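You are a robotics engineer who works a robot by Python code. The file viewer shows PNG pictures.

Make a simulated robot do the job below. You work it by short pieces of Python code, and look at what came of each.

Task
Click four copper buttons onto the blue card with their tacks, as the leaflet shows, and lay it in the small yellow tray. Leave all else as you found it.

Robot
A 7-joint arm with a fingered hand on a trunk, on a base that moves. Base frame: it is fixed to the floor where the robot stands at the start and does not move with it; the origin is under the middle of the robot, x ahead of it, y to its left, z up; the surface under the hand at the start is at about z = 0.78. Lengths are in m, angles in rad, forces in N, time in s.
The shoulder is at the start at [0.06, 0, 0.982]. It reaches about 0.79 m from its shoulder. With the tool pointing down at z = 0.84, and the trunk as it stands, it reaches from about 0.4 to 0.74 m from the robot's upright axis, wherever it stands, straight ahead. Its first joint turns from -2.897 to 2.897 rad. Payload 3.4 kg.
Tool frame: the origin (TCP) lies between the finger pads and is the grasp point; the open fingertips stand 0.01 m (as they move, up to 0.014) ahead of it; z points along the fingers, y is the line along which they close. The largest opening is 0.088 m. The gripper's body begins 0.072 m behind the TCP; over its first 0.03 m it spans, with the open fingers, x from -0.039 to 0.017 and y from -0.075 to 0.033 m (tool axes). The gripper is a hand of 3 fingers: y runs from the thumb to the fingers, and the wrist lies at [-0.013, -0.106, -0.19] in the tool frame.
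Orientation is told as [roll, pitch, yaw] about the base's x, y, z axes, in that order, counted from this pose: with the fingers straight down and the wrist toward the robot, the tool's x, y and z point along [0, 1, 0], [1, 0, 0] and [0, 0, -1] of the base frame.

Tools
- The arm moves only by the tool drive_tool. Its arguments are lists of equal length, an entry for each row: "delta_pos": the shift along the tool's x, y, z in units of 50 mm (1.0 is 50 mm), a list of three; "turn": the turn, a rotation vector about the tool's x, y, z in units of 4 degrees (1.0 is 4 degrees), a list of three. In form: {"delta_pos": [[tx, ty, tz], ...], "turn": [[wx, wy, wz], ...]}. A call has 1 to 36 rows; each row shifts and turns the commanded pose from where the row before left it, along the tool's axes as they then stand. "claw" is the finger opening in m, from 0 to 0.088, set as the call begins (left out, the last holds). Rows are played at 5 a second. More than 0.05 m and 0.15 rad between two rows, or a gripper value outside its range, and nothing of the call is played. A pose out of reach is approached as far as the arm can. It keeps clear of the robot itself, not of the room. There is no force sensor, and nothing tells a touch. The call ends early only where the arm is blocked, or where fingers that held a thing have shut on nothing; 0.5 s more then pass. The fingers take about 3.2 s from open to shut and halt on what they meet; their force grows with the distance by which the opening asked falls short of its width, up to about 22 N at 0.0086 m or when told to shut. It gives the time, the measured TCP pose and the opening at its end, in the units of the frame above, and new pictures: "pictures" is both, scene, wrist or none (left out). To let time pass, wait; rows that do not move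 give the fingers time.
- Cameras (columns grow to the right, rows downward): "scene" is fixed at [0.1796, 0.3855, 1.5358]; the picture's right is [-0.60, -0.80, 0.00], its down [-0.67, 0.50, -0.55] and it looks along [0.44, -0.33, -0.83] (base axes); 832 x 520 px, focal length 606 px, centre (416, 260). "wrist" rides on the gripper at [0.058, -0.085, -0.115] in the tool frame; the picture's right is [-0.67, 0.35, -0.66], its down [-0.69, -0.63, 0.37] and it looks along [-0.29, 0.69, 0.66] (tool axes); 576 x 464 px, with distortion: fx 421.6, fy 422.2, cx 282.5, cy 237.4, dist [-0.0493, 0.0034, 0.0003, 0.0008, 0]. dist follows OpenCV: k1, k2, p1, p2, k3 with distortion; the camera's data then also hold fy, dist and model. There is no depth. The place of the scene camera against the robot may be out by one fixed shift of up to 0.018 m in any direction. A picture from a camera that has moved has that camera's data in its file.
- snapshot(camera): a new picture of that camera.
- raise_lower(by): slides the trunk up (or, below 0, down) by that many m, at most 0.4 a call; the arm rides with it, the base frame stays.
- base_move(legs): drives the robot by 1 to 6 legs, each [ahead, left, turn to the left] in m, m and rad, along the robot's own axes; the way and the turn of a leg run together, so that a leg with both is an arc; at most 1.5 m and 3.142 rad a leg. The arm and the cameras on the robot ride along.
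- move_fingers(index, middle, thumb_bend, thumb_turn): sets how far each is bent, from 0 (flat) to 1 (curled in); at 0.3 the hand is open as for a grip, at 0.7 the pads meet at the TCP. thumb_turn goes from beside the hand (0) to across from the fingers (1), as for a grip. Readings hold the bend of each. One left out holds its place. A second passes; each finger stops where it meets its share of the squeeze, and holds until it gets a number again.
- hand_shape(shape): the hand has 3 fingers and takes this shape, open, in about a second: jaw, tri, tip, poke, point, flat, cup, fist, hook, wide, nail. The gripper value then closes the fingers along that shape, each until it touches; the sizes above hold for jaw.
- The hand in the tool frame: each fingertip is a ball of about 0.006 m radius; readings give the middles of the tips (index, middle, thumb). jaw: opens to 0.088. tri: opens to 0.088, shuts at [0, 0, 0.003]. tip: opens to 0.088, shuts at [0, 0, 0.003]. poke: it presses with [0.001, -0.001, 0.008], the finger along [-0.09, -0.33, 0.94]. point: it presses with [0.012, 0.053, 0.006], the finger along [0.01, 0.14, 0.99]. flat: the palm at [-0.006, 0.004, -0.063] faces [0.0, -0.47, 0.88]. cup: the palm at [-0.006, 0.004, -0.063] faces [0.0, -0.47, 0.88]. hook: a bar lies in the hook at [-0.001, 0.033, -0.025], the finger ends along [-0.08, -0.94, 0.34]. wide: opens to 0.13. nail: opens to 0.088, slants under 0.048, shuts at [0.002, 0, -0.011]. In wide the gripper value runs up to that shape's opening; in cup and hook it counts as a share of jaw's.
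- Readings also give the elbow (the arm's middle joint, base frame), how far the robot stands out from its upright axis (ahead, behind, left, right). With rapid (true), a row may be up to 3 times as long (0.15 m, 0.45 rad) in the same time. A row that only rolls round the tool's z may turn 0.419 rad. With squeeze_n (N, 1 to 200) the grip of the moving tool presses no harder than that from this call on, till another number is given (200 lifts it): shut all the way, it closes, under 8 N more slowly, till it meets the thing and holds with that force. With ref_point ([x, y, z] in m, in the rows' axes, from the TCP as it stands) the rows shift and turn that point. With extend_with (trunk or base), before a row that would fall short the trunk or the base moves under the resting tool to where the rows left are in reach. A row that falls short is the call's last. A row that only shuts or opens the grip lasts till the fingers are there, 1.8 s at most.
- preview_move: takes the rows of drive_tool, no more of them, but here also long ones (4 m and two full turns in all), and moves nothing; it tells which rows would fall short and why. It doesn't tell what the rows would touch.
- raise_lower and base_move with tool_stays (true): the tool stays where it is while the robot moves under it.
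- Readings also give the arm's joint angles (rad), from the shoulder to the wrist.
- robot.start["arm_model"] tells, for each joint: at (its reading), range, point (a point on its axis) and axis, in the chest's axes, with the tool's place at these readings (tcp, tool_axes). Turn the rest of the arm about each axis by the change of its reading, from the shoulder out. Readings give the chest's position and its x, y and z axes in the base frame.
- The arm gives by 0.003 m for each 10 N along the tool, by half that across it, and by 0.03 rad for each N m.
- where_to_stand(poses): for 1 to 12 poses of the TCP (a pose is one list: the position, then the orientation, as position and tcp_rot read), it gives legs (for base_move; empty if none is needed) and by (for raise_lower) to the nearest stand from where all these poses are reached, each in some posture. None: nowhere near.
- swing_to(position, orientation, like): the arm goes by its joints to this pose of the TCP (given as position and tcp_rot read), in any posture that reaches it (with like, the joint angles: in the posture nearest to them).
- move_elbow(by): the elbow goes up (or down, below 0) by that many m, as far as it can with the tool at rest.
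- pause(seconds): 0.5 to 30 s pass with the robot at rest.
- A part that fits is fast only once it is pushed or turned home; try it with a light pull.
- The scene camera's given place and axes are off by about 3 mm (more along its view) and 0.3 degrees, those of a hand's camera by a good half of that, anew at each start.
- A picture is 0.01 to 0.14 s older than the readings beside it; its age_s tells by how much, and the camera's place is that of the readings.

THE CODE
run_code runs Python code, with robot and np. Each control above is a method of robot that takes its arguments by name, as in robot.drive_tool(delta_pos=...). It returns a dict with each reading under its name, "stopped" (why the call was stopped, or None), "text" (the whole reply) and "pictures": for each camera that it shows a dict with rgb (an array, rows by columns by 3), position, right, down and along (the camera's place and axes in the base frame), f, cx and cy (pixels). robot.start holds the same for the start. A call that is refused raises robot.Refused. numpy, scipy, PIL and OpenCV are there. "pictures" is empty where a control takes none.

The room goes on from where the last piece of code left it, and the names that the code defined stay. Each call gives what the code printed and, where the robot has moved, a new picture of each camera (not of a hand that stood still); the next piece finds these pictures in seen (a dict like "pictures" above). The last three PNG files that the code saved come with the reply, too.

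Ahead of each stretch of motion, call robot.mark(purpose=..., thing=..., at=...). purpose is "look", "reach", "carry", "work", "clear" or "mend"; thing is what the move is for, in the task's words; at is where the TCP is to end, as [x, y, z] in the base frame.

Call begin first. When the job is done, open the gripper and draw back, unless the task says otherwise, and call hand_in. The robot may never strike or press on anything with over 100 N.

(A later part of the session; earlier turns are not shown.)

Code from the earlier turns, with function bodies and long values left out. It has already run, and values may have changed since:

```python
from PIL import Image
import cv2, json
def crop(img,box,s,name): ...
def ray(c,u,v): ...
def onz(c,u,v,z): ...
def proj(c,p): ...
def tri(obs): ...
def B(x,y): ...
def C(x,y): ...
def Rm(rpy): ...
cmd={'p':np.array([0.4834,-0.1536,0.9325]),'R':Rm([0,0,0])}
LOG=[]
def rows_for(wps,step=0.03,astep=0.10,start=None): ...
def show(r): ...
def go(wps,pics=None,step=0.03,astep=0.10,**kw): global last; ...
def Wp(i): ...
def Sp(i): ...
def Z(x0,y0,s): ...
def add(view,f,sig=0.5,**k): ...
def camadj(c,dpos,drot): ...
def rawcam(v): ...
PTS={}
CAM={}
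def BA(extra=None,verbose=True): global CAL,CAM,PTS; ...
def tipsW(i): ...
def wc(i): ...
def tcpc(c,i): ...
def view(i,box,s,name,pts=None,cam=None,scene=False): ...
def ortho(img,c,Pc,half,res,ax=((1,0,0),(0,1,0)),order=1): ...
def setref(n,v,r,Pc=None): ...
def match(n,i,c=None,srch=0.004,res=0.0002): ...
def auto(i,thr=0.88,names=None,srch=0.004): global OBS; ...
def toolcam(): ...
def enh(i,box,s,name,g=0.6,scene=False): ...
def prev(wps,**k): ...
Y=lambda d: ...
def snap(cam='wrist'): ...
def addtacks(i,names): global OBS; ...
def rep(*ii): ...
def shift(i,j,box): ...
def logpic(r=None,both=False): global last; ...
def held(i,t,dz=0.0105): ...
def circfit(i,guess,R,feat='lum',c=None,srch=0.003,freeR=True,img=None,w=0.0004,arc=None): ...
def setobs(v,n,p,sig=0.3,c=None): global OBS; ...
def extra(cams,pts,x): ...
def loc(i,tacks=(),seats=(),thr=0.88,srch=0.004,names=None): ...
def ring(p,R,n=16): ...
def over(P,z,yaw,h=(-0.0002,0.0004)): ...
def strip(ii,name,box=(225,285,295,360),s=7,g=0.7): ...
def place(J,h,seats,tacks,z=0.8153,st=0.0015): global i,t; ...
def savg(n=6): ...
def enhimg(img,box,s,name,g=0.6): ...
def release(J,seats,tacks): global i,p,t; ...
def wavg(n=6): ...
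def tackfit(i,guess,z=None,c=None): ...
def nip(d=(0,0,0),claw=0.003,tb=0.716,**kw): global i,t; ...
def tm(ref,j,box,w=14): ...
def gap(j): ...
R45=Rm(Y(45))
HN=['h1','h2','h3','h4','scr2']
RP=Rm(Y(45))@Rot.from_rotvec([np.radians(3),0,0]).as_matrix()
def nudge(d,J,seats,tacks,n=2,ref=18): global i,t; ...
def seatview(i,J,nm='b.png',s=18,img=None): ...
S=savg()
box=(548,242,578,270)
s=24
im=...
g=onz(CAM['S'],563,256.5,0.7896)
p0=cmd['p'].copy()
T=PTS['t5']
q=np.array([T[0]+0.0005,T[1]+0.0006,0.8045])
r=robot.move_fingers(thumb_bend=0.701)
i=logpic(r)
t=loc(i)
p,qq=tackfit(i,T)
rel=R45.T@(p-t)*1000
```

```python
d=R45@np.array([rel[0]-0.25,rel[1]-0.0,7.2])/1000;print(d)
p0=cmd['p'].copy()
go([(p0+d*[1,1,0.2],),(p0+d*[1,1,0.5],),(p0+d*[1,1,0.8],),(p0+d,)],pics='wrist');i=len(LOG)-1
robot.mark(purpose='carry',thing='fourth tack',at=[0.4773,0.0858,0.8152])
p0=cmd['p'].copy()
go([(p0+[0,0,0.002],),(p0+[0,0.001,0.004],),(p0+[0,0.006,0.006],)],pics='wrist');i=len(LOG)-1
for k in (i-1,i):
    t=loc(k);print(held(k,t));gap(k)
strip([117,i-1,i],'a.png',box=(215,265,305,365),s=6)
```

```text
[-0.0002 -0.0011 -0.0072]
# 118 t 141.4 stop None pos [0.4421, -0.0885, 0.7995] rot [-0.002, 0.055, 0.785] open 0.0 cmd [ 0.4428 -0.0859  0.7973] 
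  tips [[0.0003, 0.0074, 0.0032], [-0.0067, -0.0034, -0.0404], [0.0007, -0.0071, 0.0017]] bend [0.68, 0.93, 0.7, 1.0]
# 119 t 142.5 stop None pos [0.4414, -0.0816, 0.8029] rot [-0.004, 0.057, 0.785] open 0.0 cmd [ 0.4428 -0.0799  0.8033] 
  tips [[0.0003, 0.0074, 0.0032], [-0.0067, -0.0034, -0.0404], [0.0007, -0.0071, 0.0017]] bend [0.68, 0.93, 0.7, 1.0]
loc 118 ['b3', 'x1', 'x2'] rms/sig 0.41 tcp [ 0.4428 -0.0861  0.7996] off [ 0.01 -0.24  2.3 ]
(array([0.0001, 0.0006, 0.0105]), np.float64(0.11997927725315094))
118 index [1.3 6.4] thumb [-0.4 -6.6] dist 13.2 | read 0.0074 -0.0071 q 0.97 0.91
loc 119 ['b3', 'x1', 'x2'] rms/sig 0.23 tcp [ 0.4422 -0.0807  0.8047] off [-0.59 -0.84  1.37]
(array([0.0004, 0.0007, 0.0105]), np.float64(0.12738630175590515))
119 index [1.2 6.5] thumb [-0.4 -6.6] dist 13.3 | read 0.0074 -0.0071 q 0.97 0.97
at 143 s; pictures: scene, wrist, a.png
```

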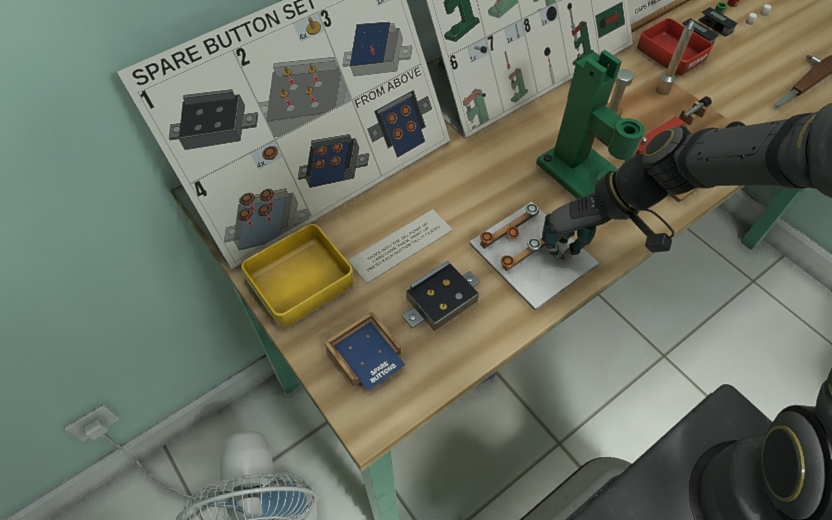

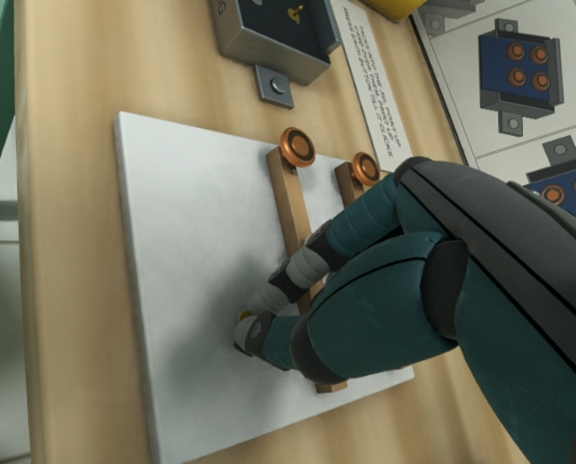

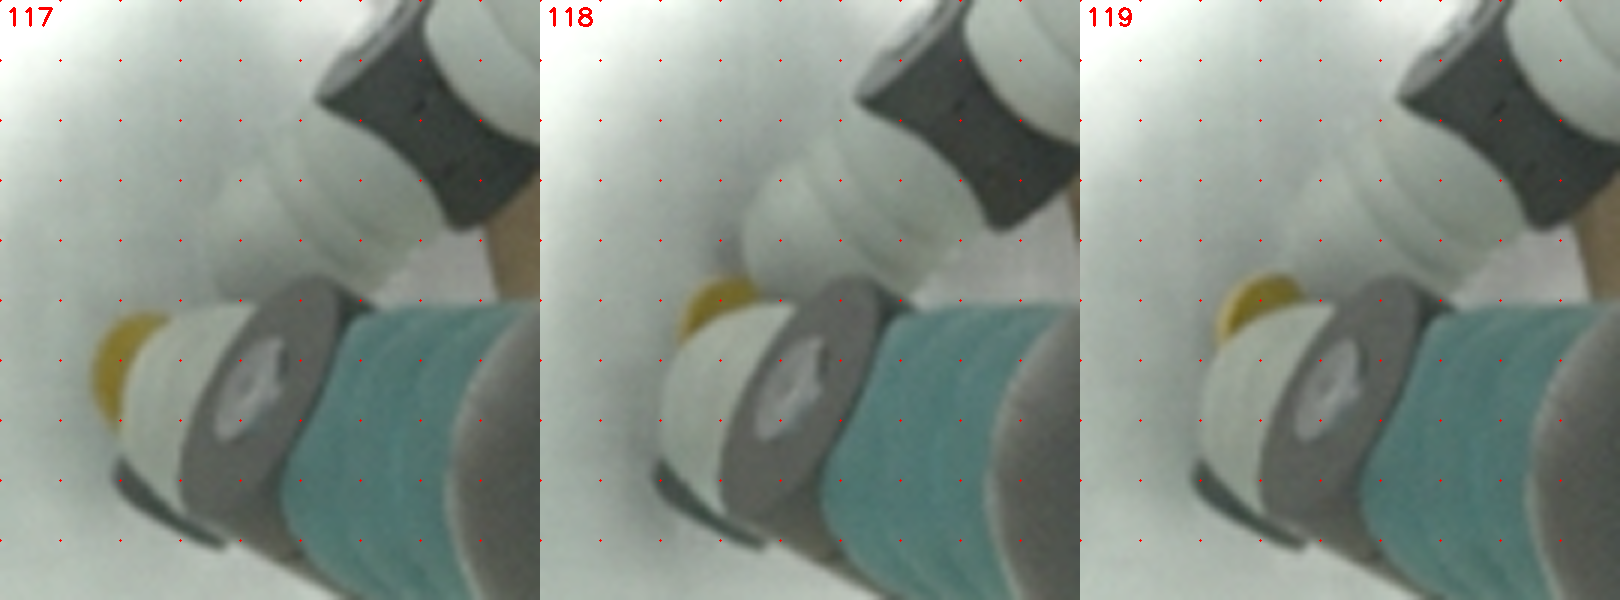

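```python
J=PTS['j3'];q=J-RP@np.array([0.0001,0.00065,0.0105])-np.array([0.0003,-0.0007,0]);q[2]=0.8158;print(q)
p0=cmd['p'].copy()
go([(p0+[0,0.008,0],),(p0+[0,0.024,0],),([0.444,-0.01,0.806],None,0.024),([0.458,0.04,0.8166],None,0.024),(q+[-0.005,-0.011,0.001],None,0.02),(q+[-0.0015,-0.003,0.0005],),(q,)],pics='wrist');i=len(LOG)-1
t=loc(i,('p1',),names=HN);h,qq=held(i,t)
print('head',R45.T@cmd['R']@h*1000,round(qq,2),'seat',R45.T@(J-t)*1000)
strip([93,119,i],'a.png',box=(225,295,270,345),s=10)
```

```text
[0.477  0.0864 0.8158]
# 120 t 145.2 stop None pos [0.4759, 0.0851, 0.8156] rot [-0.002, 0.057, 0.785] open 0.0 cmd [0.477  0.0864 0.8158] 
  tips [[0.0003, 0.0074, 0.0032], [-0.0067, -0.0034, -0.0404], [0.0007, -0.0071, 0.0017]] bend [0.68, 0.93, 0.7, 1.0]
loc 120 ['h1', 'h3', 'scr2', 'p1'] rms/sig 0.65 tcp [0.476  0.0863 0.8169] off [-1.04 -0.08  1.14]
head [ 0.5416  0.2    10.5222] 0.14 seat [-1.2841  0.6104 12.9908]
at 145 s; pictures: scene, wrist, a.png
```

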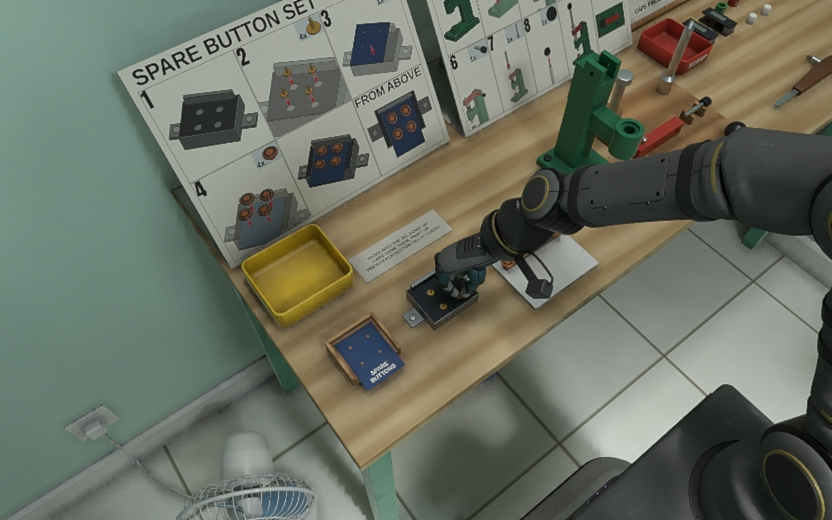

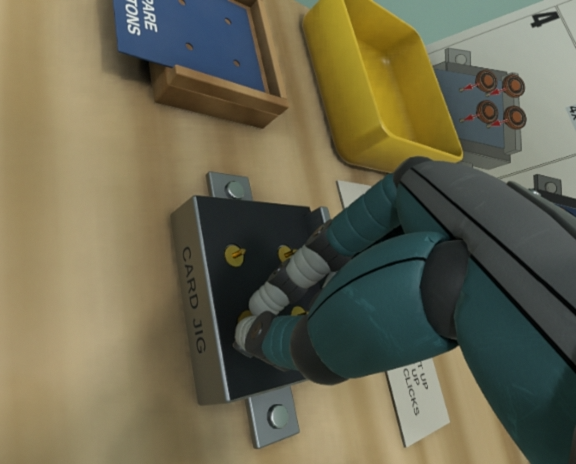

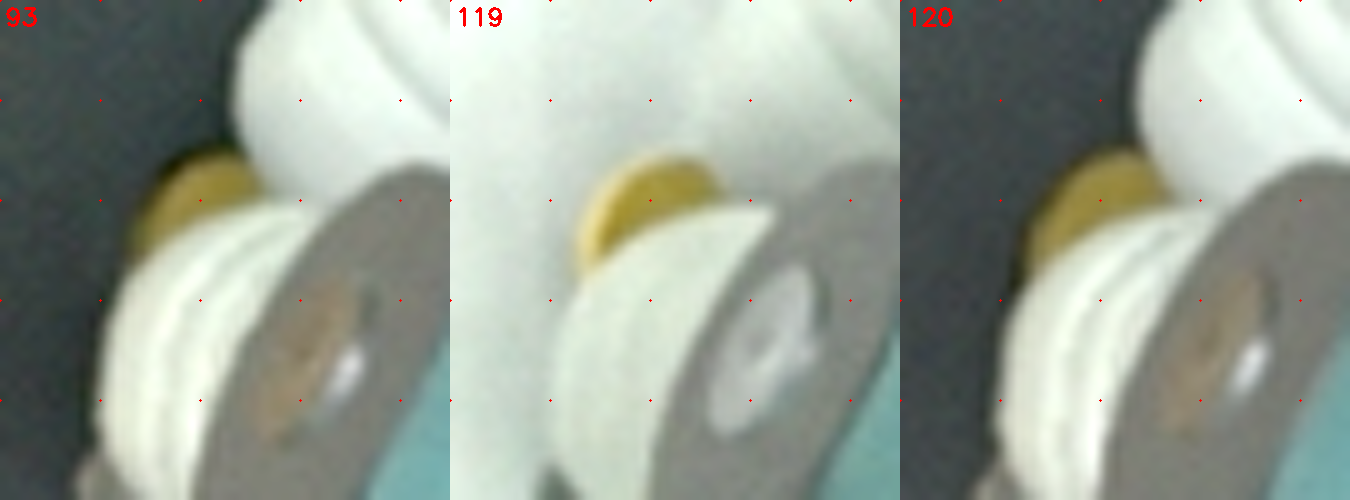

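```python
nudge((1.15,-0.65,-1.3),J,(),('p1',),ref=93)
t93=tcpc(wc(93),93);print('93: seat',R45.T@(PTS['j4']-t93)*1000)
```

```text
# 121 t 145.8 stop None pos [0.4778, 0.0842, 0.8137] rot [-0.002, 0.057, 0.785] open 0.0 cmd [0.4782 0.0857 0.8145] 
  tips [[0.0003, 0.0074, 0.0032], [-0.0067, -0.0034, -0.0404], [0.0007, -0.0071, 0.0017]] bend [0.68, 0.93, 0.7, 1.0]
loc 121 ['h1', 'h2', 'scr2', 'p1'] rms/sig 1.0 tcp [0.4778 0.0852 0.8152] off [-0.34 -0.53  0.73]
head [ 0.3952  1.0239 10.5222] 0.12 seat [ 0.7982  0.0764 11.2793]
93: seat [ 0.2042  1.0155 11.2897]
at 146 s; pictures: scene, wrist, a.png
```

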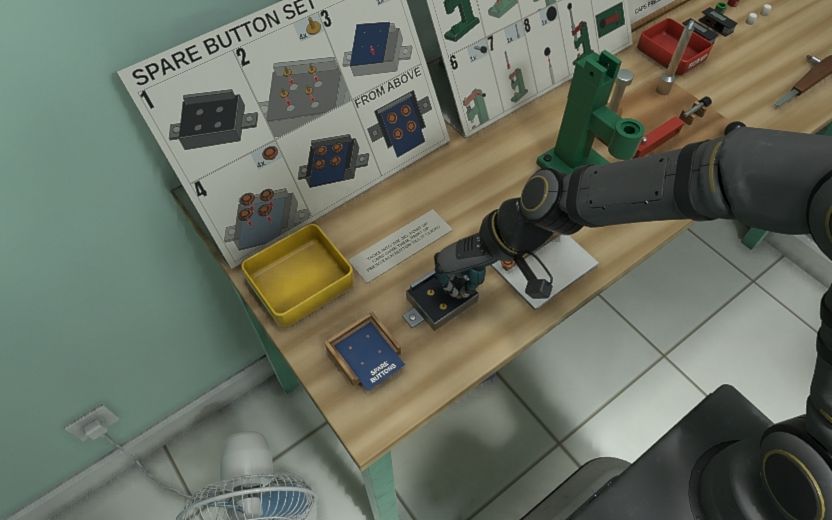

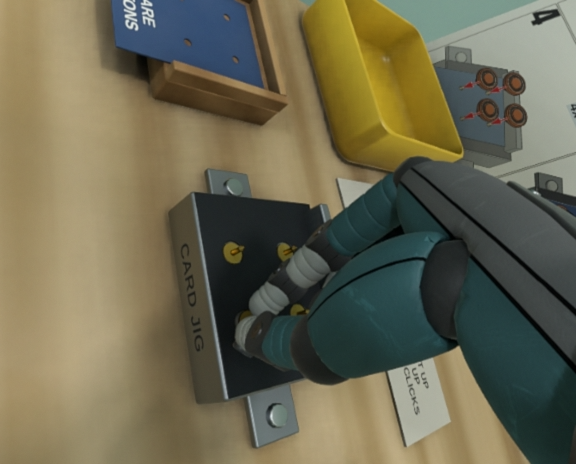

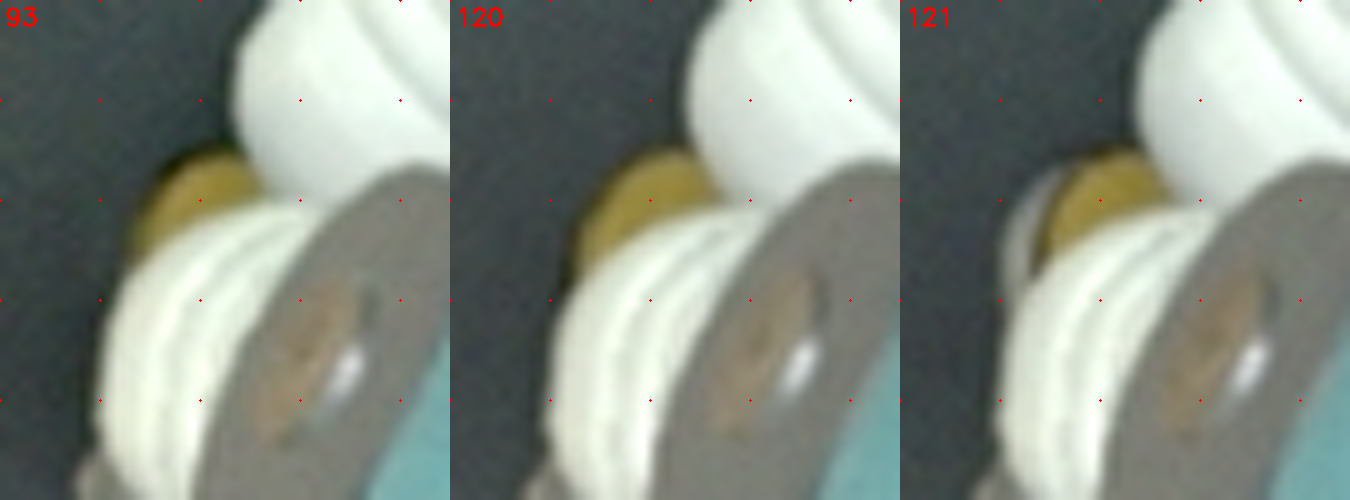

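```python
nudge((-0.8,-0.05,0.0),J,(),('p1',),ref=93)
```

```text
# 122 t 146.6 stop None pos [0.4775, 0.0841, 0.814] rot [-0.002, 0.055, 0.785] open 0.0 cmd [0.4774 0.0857 0.8145] 
  tips [[0.0003, 0.0074, 0.0032], [-0.0067, -0.0034, -0.0404], [0.0007, -0.0071, 0.0017]] bend [0.68, 0.93, 0.7, 1.0]
loc 122 ['h1', 'h2', 'h3', 'scr2', 'p1'] rms/sig 0.64 tcp [0.4773 0.0849 0.8151] off [-0.06 -0.76  0.63]
head [ 0.4163  0.5071 10.5222] 0.13 seat [ 0.6289  0.6486 11.1823]
at 147 s; pictures: scene, wrist, a.png
```

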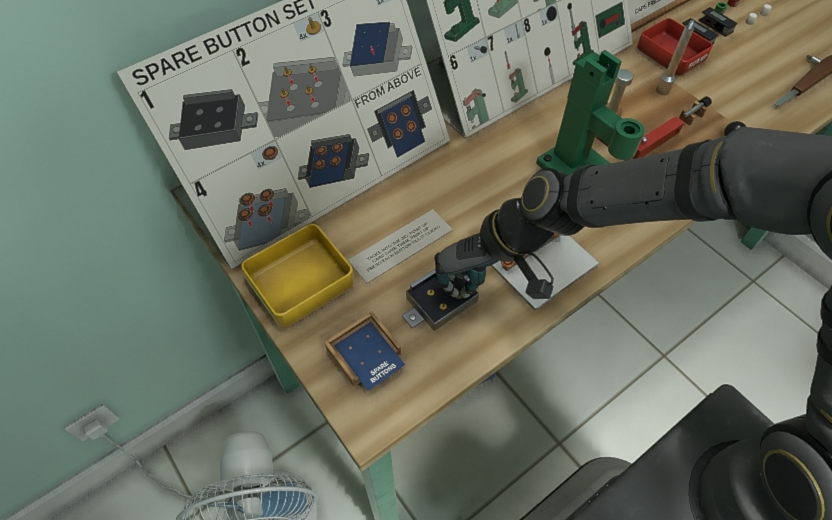

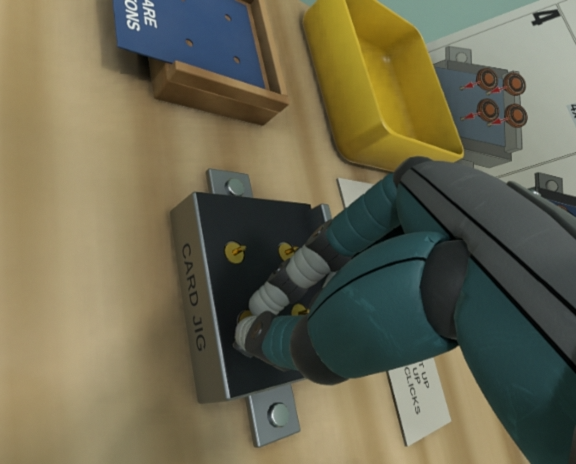

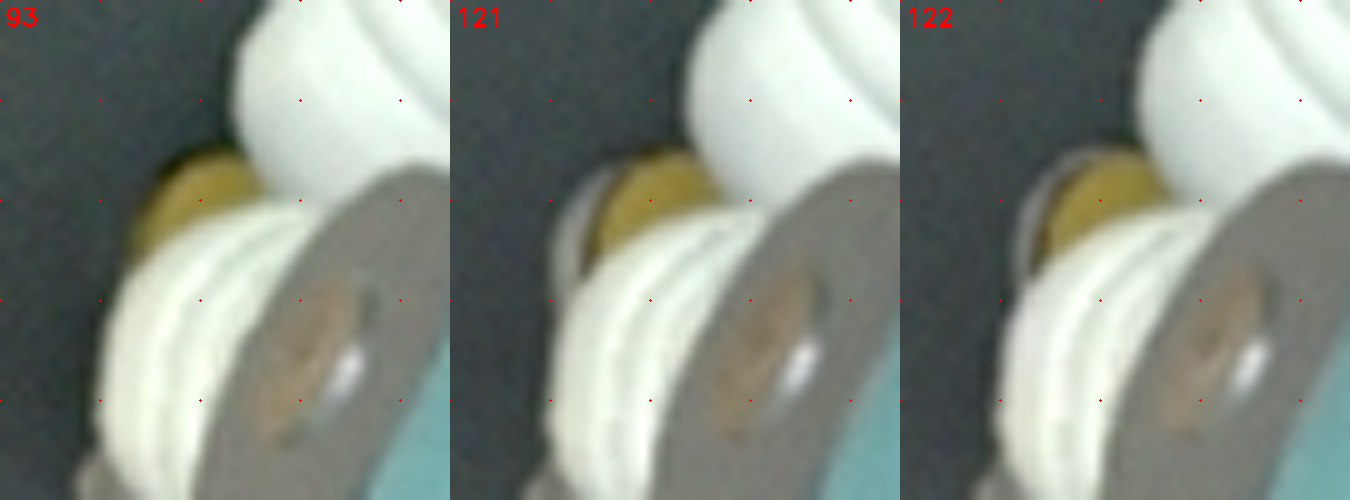

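```python
nudge((-0.55,0.05,-0.1),J,(),('p1',),ref=93)
```

```text
# 123 t 147.2 stop None pos [0.4774, 0.0844, 0.814] rot [-0.002, 0.057, 0.785] open 0.0 cmd [0.4768 0.0857 0.8144] 
  tips [[0.0003, 0.0074, 0.0032], [-0.0067, -0.0034, -0.0404], [0.0007, -0.0071, 0.0017]] bend [0.68, 0.93, 0.7, 1.0]
loc 123 ['h1', 'h2', 'h3', 'scr2', 'p1'] rms/sig 0.63 tcp [0.477  0.0851 0.8151] off [ 0.18 -0.69  0.71]
head [ 0.7798  0.9517 10.5222] 0.13 seat [ 0.3257  0.7805 11.1622]
at 147 s; pictures: scene, wrist, a.png
```

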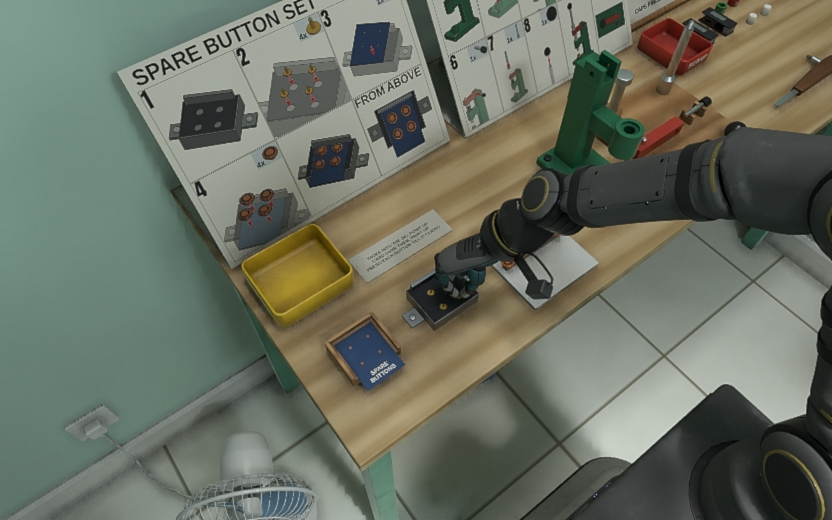

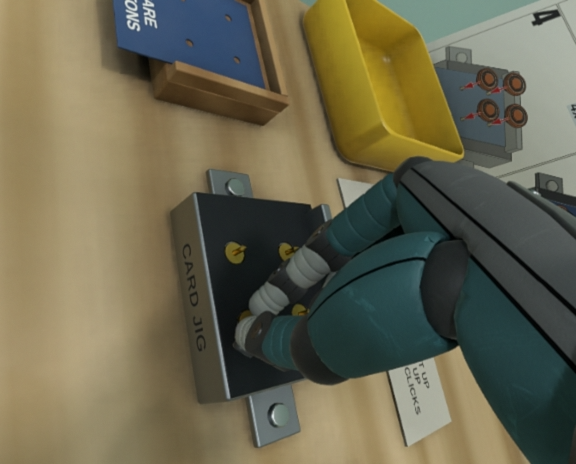

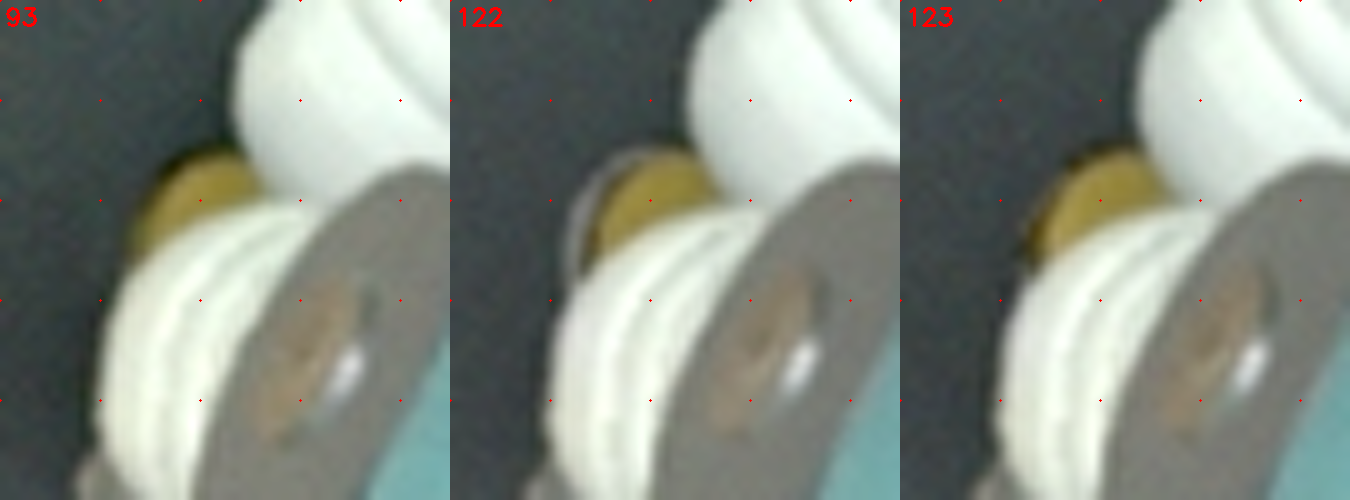

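```python
robot.mark(purpose='clear',thing='fourth tack',at=cmd['p'].tolist())
r=robot.move_fingers(thumb_bend=0.655); i=logpic(r)
t=loc(i,('p1',),names=HN)
A=wavg(8)
Image.fromarray(np.hstack([seatview(i,PTS['j3'],None,s=14,img=A),seatview(94,PTS['j4'],None,s=14)])).save('b.png')
```

```text
# 124 t 148.1 stop None pos [0.4774, 0.0845, 0.814] rot [-0.002, 0.057, 0.785] open 0.0043 cmd [0.4768 0.0857 0.8144] 
  tips [[0.0003, 0.0074, 0.0032], [-0.0067, -0.0034, -0.0404], [0.0, -0.0121, 0.0022]] bend [0.68, 0.93, 0.65, 1.0]
loc 124 ['h1', 'h2', 'h3', 'scr2', 'p1'] rms/sig 0.61 tcp [0.4771 0.0852 0.815 ] off [ 0.27 -0.58  0.55]
at 148 s; pictures: scene, wrist, b.png
```

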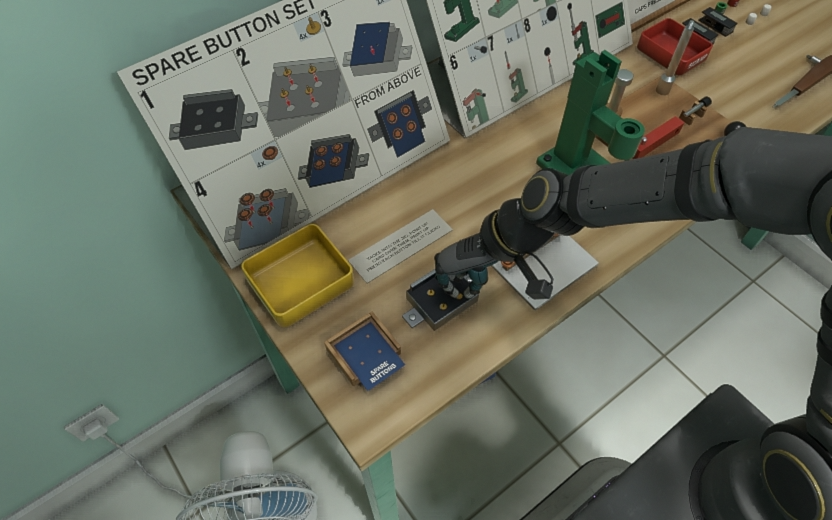

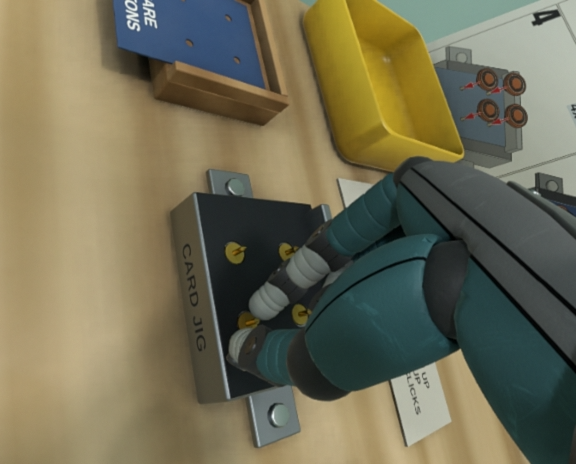

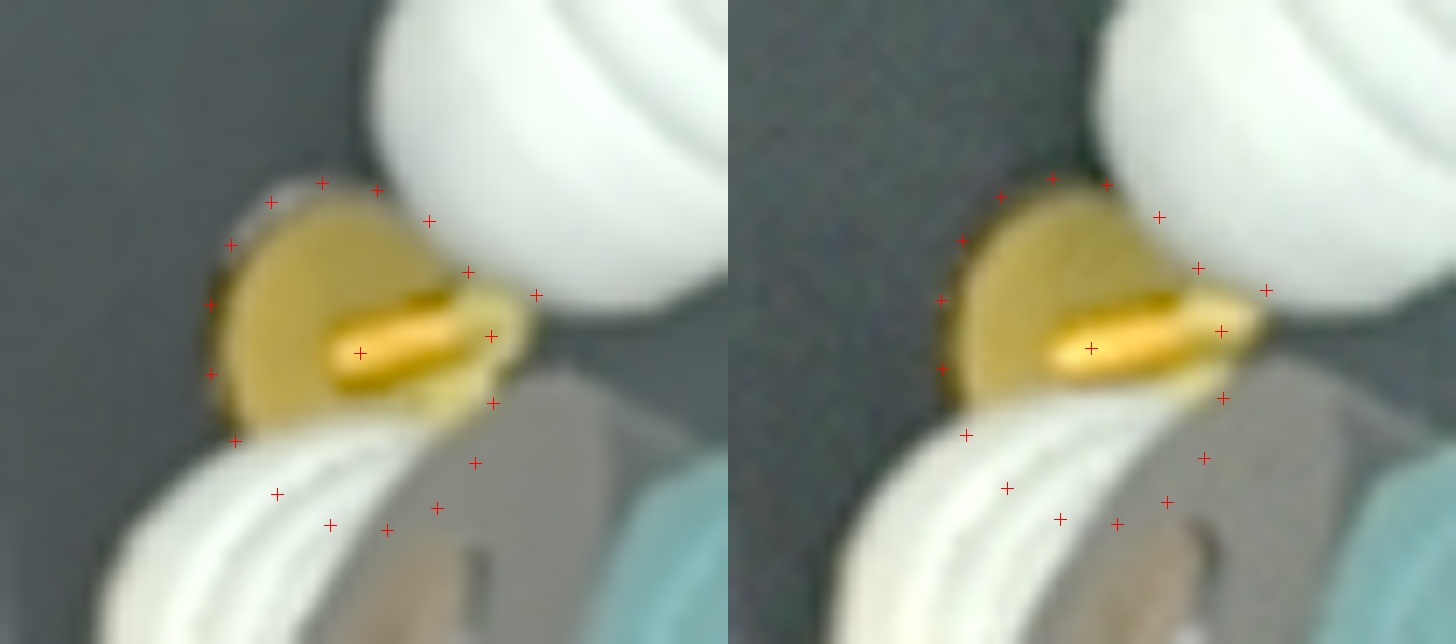

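```python
S=savg()
def zoom(img,box,s,name=None,g=0.8,pts=None,cam=None):
    im=np.asarray(img,float)[box[1]:box[3],box[0]:box[2]];im=(255*np.clip(im/np.percentile(im,99.5),0,1)**g).astype(np.uint8)
    im=cv2.resize(im,None,fx=s,fy=s,interpolation=cv2.INTER_CUBIC)
    if pts is not None:
        for q in (proj(cam,np.array(pts))+.5-box[:2])*s:
            if np.all(np.abs(q)<5000): cv2.drawMarker(im,(int(round(q[0])),int(round(q[1]))),(255,0,0),cv2.MARKER_CROSS,12,1)
    if name: Image.fromarray(im).save(name)
    return im
pts=[PTS['k3'],[0.4412,0.2651,0.799],[0.5212,0.2651,0.799],[0.5212,0.2051,0.799]]+[PTS[h] for h in ('h1','h2','h3','h4')]
zoom(A,(100,0,300,135),8,'a.png',pts=pts,cam=wc(124));zoom(S,(315,305,415,400),12,'b.png',pts=pts,cam=CAM['S']);A124=A;print(PTS['k3'],PTS['h3'])
```

```text
[0.4412 0.2051 0.7989] [0.4771 0.2211 0.799 ]
at 148 s; pictures: a.png, b.png
```

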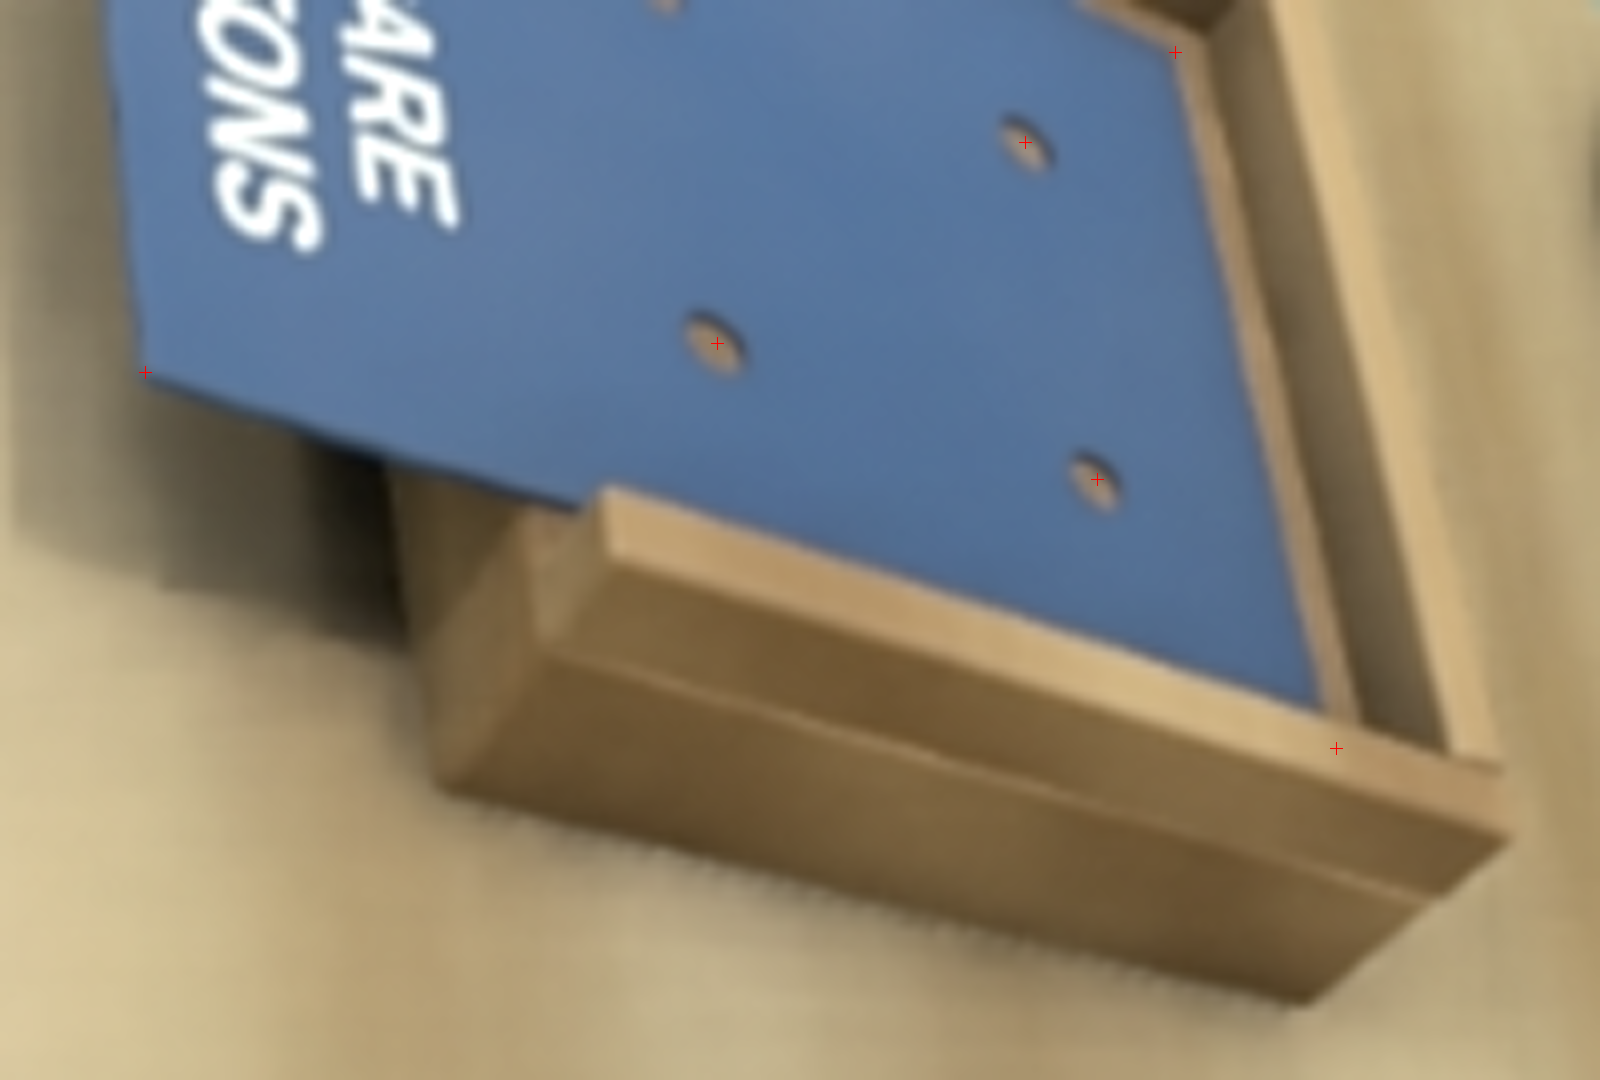

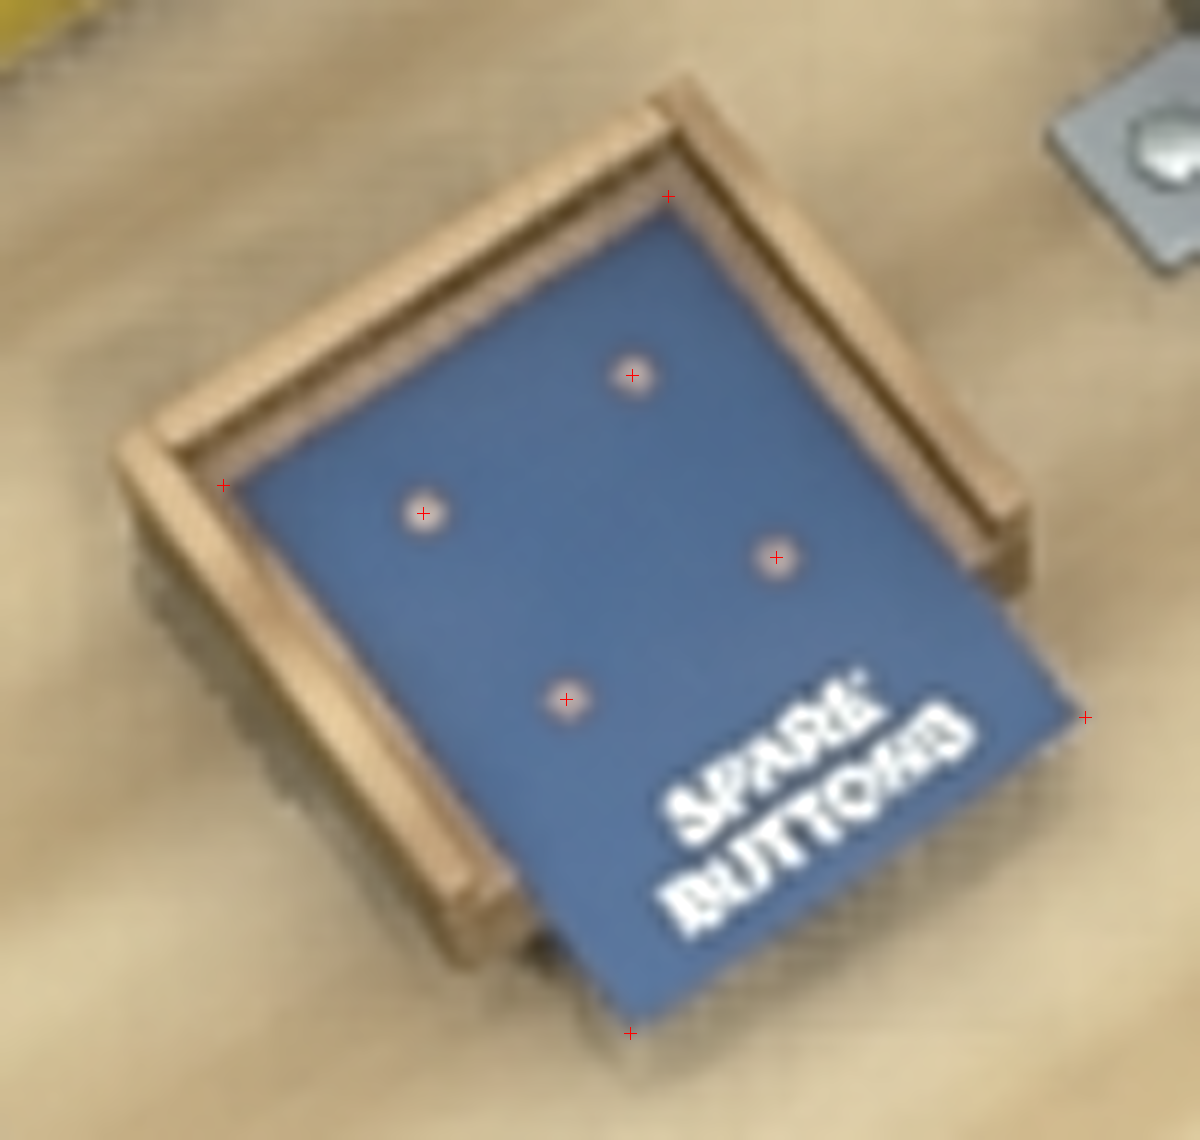

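```python
a=Z(100,0,8);b=Z(315,305,12);c=wc(124)
print('floor front corner',onz(c,*a(543,650),0.798),'floor edge',onz(c,*a(522,510),0.798),'bottom',onz(c,*a(436,790),0.7815))
for z in (0.804,0.805,0.806,0.807): print(z,onz(c,*a(612,553),z),onz(c,*a(604,487),z),onz(CAM['S'],*b(1028,497),z),onz(CAM['S'],*b(450,903),z))
zoom(A124,(160,160,340,450),4,'a.png');zoom(S,(398,255,488,335),12,'b.png')
```

```text
floor front corner [0.4628 0.1951 0.798 ] floor edge [0.4628 0.2045 0.798 ] bottom [0.4642 0.1974 0.7815]
0.804 [0.4643 0.1976 0.804 ] [0.4645 0.2021 0.804 ] [0.4642 0.1959 0.804 ] [0.4629 0.273  0.804 ]
0.805 [0.4637 0.1967 0.805 ] [0.4638 0.2011 0.805 ] [0.4638 0.1961 0.805 ] [0.4625 0.2732 0.805 ]
0.806 [0.463  0.1957 0.806 ] [0.4632 0.2001 0.806 ] [0.4634 0.1964 0.806 ] [0.4621 0.2733 0.806 ]
0.807 [0.4624 0.1948 0.807 ] [0.4625 0.1991 0.807 ] [0.463  0.1967 0.807 ] [0.4617 0.2735 0.807 ]
at 148 s; pictures: a.png, b.png
```

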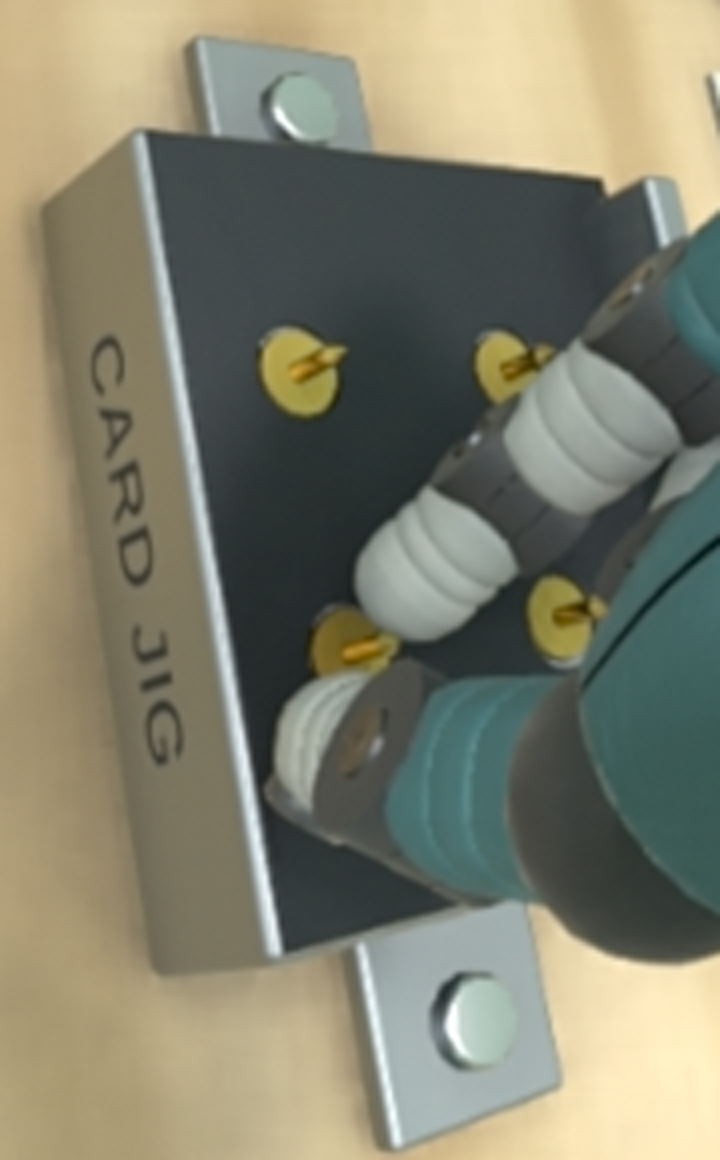

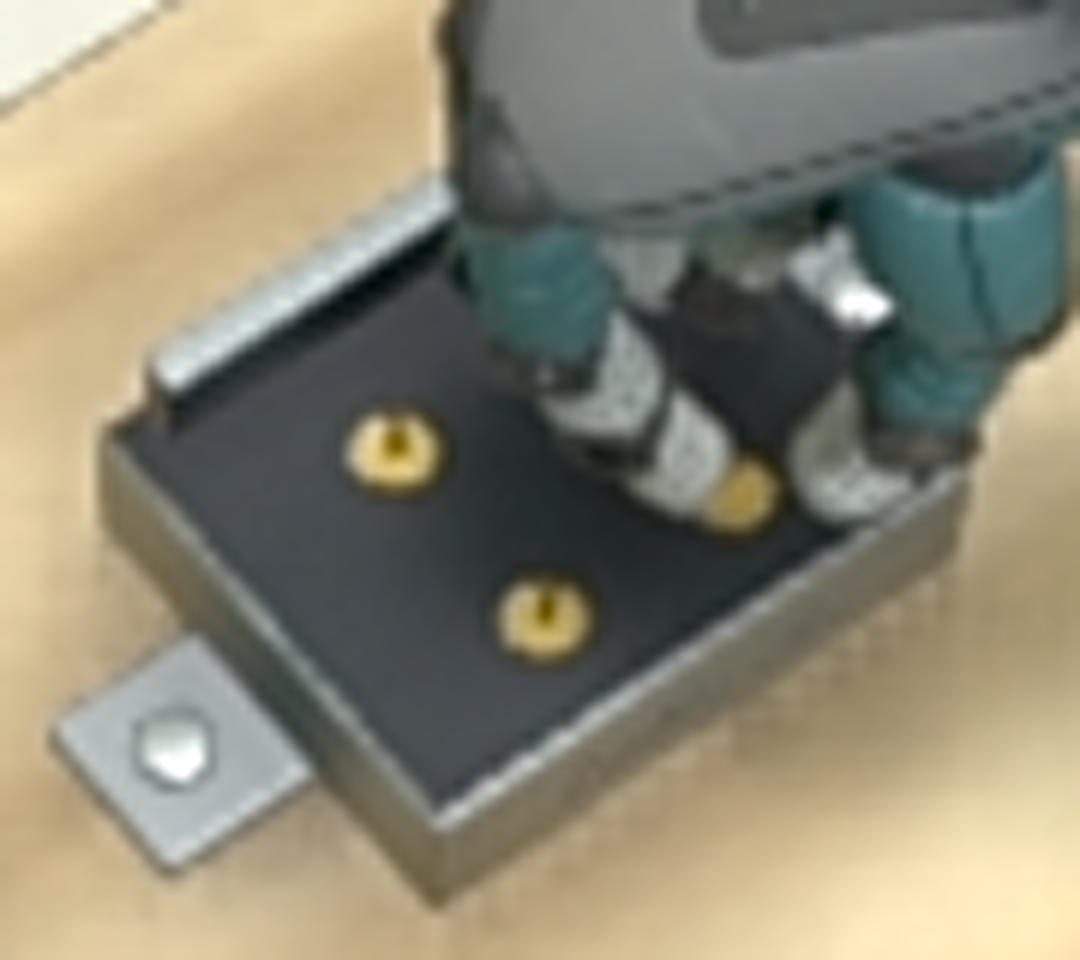

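```python
p0=cmd['p'].copy();e=R45@np.array([0,0.0018,0])
robot.mark(purpose='clear',thing='fourth tack',at=[0.472,0.092,0.838])
go([(p0+e+[0,0,0.002],),(p0+e+[0,0,0.010],),([0.474,0.090,0.838],)],pics='both');i=len(LOG)-1
t=loc(i,('p1',),names=HN)
A=wavg(6)
Image.fromarray(np.hstack([seatview(i,PTS[n],None,s=10,img=A) for n in ('j3','j4','j2')])).save('b.png')
prev([([0.4465,0.2355,0.835],Y(90)),([0.4465,0.2355,0.801],Y(90)),([0.4465,0.2355,0.825],Y(90)),([0.4465,0.1,0.825],Y(90)),([0.4465,0.1,0.806],Y(90))])
```

```text
# 125 t 149.2 stop None pos [0.4735, 0.09, 0.8379] rot [-0.004, 0.057, 0.785] open 0.0043 cmd [0.474 0.09  0.838] 
  tips [[0.0003, 0.0074, 0.0032], [-0.0067, -0.0034, -0.0404], [0.0, -0.0121, 0.0022]] bend [0.68, 0.93, 0.65, 1.0]
loc 125 ['h1', 'h2', 'h3', 'h4', 'scr2', 'p1'] rms/sig 0.68 tcp [0.4731 0.0906 0.8389] off [-0.85  0.58  0.9 ]
every row is in reach
fingertips at the last pose, as now bent (base frame): [[0.445, 0.106, 0.802], [0.453, 0.096, 0.845], [0.446, 0.087, 0.803]]
at 149 s; pictures: scene, wrist, b.png
```

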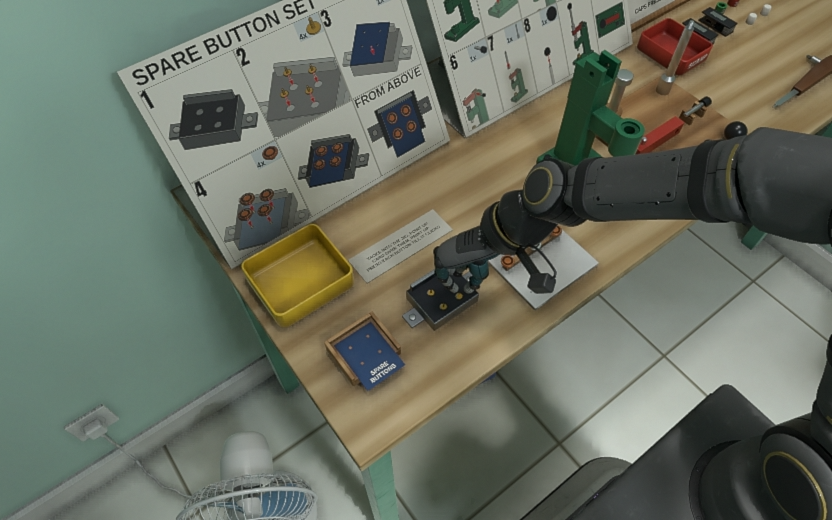

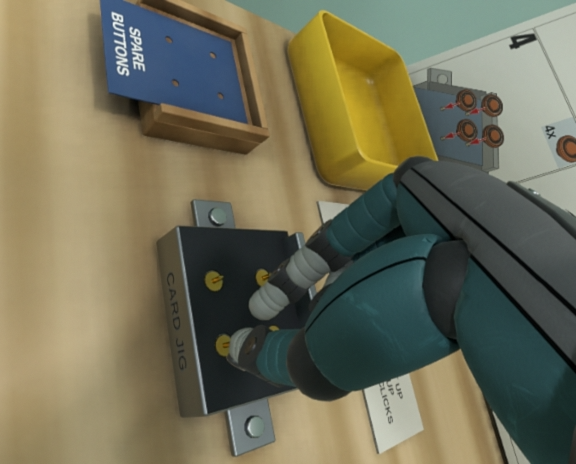

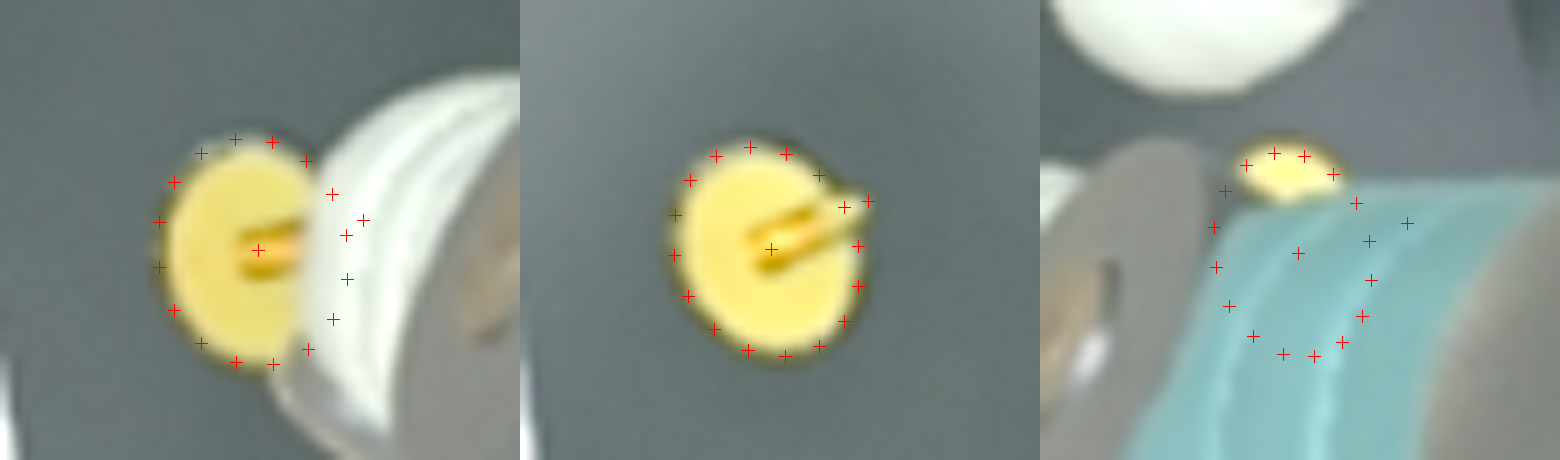

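```python
robot.mark(purpose='reach',thing='blue card',at=[0.447,0.2351,0.7995])
r=robot.hand_shape(shape='jaw'); i=logpic(r,both=True)
t=loc(i,('p1',),names=HN)
A=wavg(6)
Image.fromarray(np.vstack([np.hstack([seatview(i,PTS[n],None,s=12,img=A) for n in nn]) for nn in (('j4','j1'),('j3','j2'))])).save('b.png')
for n in ('j1','j2','j3','j4'):
    pp,Rr,q=circfit(i,PTS[n]+[0,0,0.0003],0.0045,'R',img=A,freeR=False);print(n,(pp-PTS[n])*1000,q)
```

```text
# 126 t 150.1 stop None pos [0.4736, 0.0899, 0.8376] rot [-0.002, 0.057, 0.785] open 0.0798 cmd [0.474 0.09  0.838] 
  tips [[0.0048, 0.0462, 0.003], [-0.0096, 0.0427, 0.0036], [0.0008, -0.0492, 0.0024]] bend [0.32, 0.36, 0.33, 0.98]
loc 126 ['h1', 'h2', 'h3', 'h4', 'scr2', 'p1'] rms/sig 0.52 tcp [0.4733 0.0906 0.8385] off [-0.7   0.55  0.45]
j1 [ 0.0408 -0.0414  0.3   ] 0.43517038226127625
j2 [0.0008 0.3842 0.3   ] 0.47806820273399353
j3 [ 0.0255 -0.2533  0.3   ] 0.5658237338066101
j4 [-0.0564 -0.0327  0.3   ] 0.4166027307510376
at 150 s; pictures: scene, wrist, b.png
```

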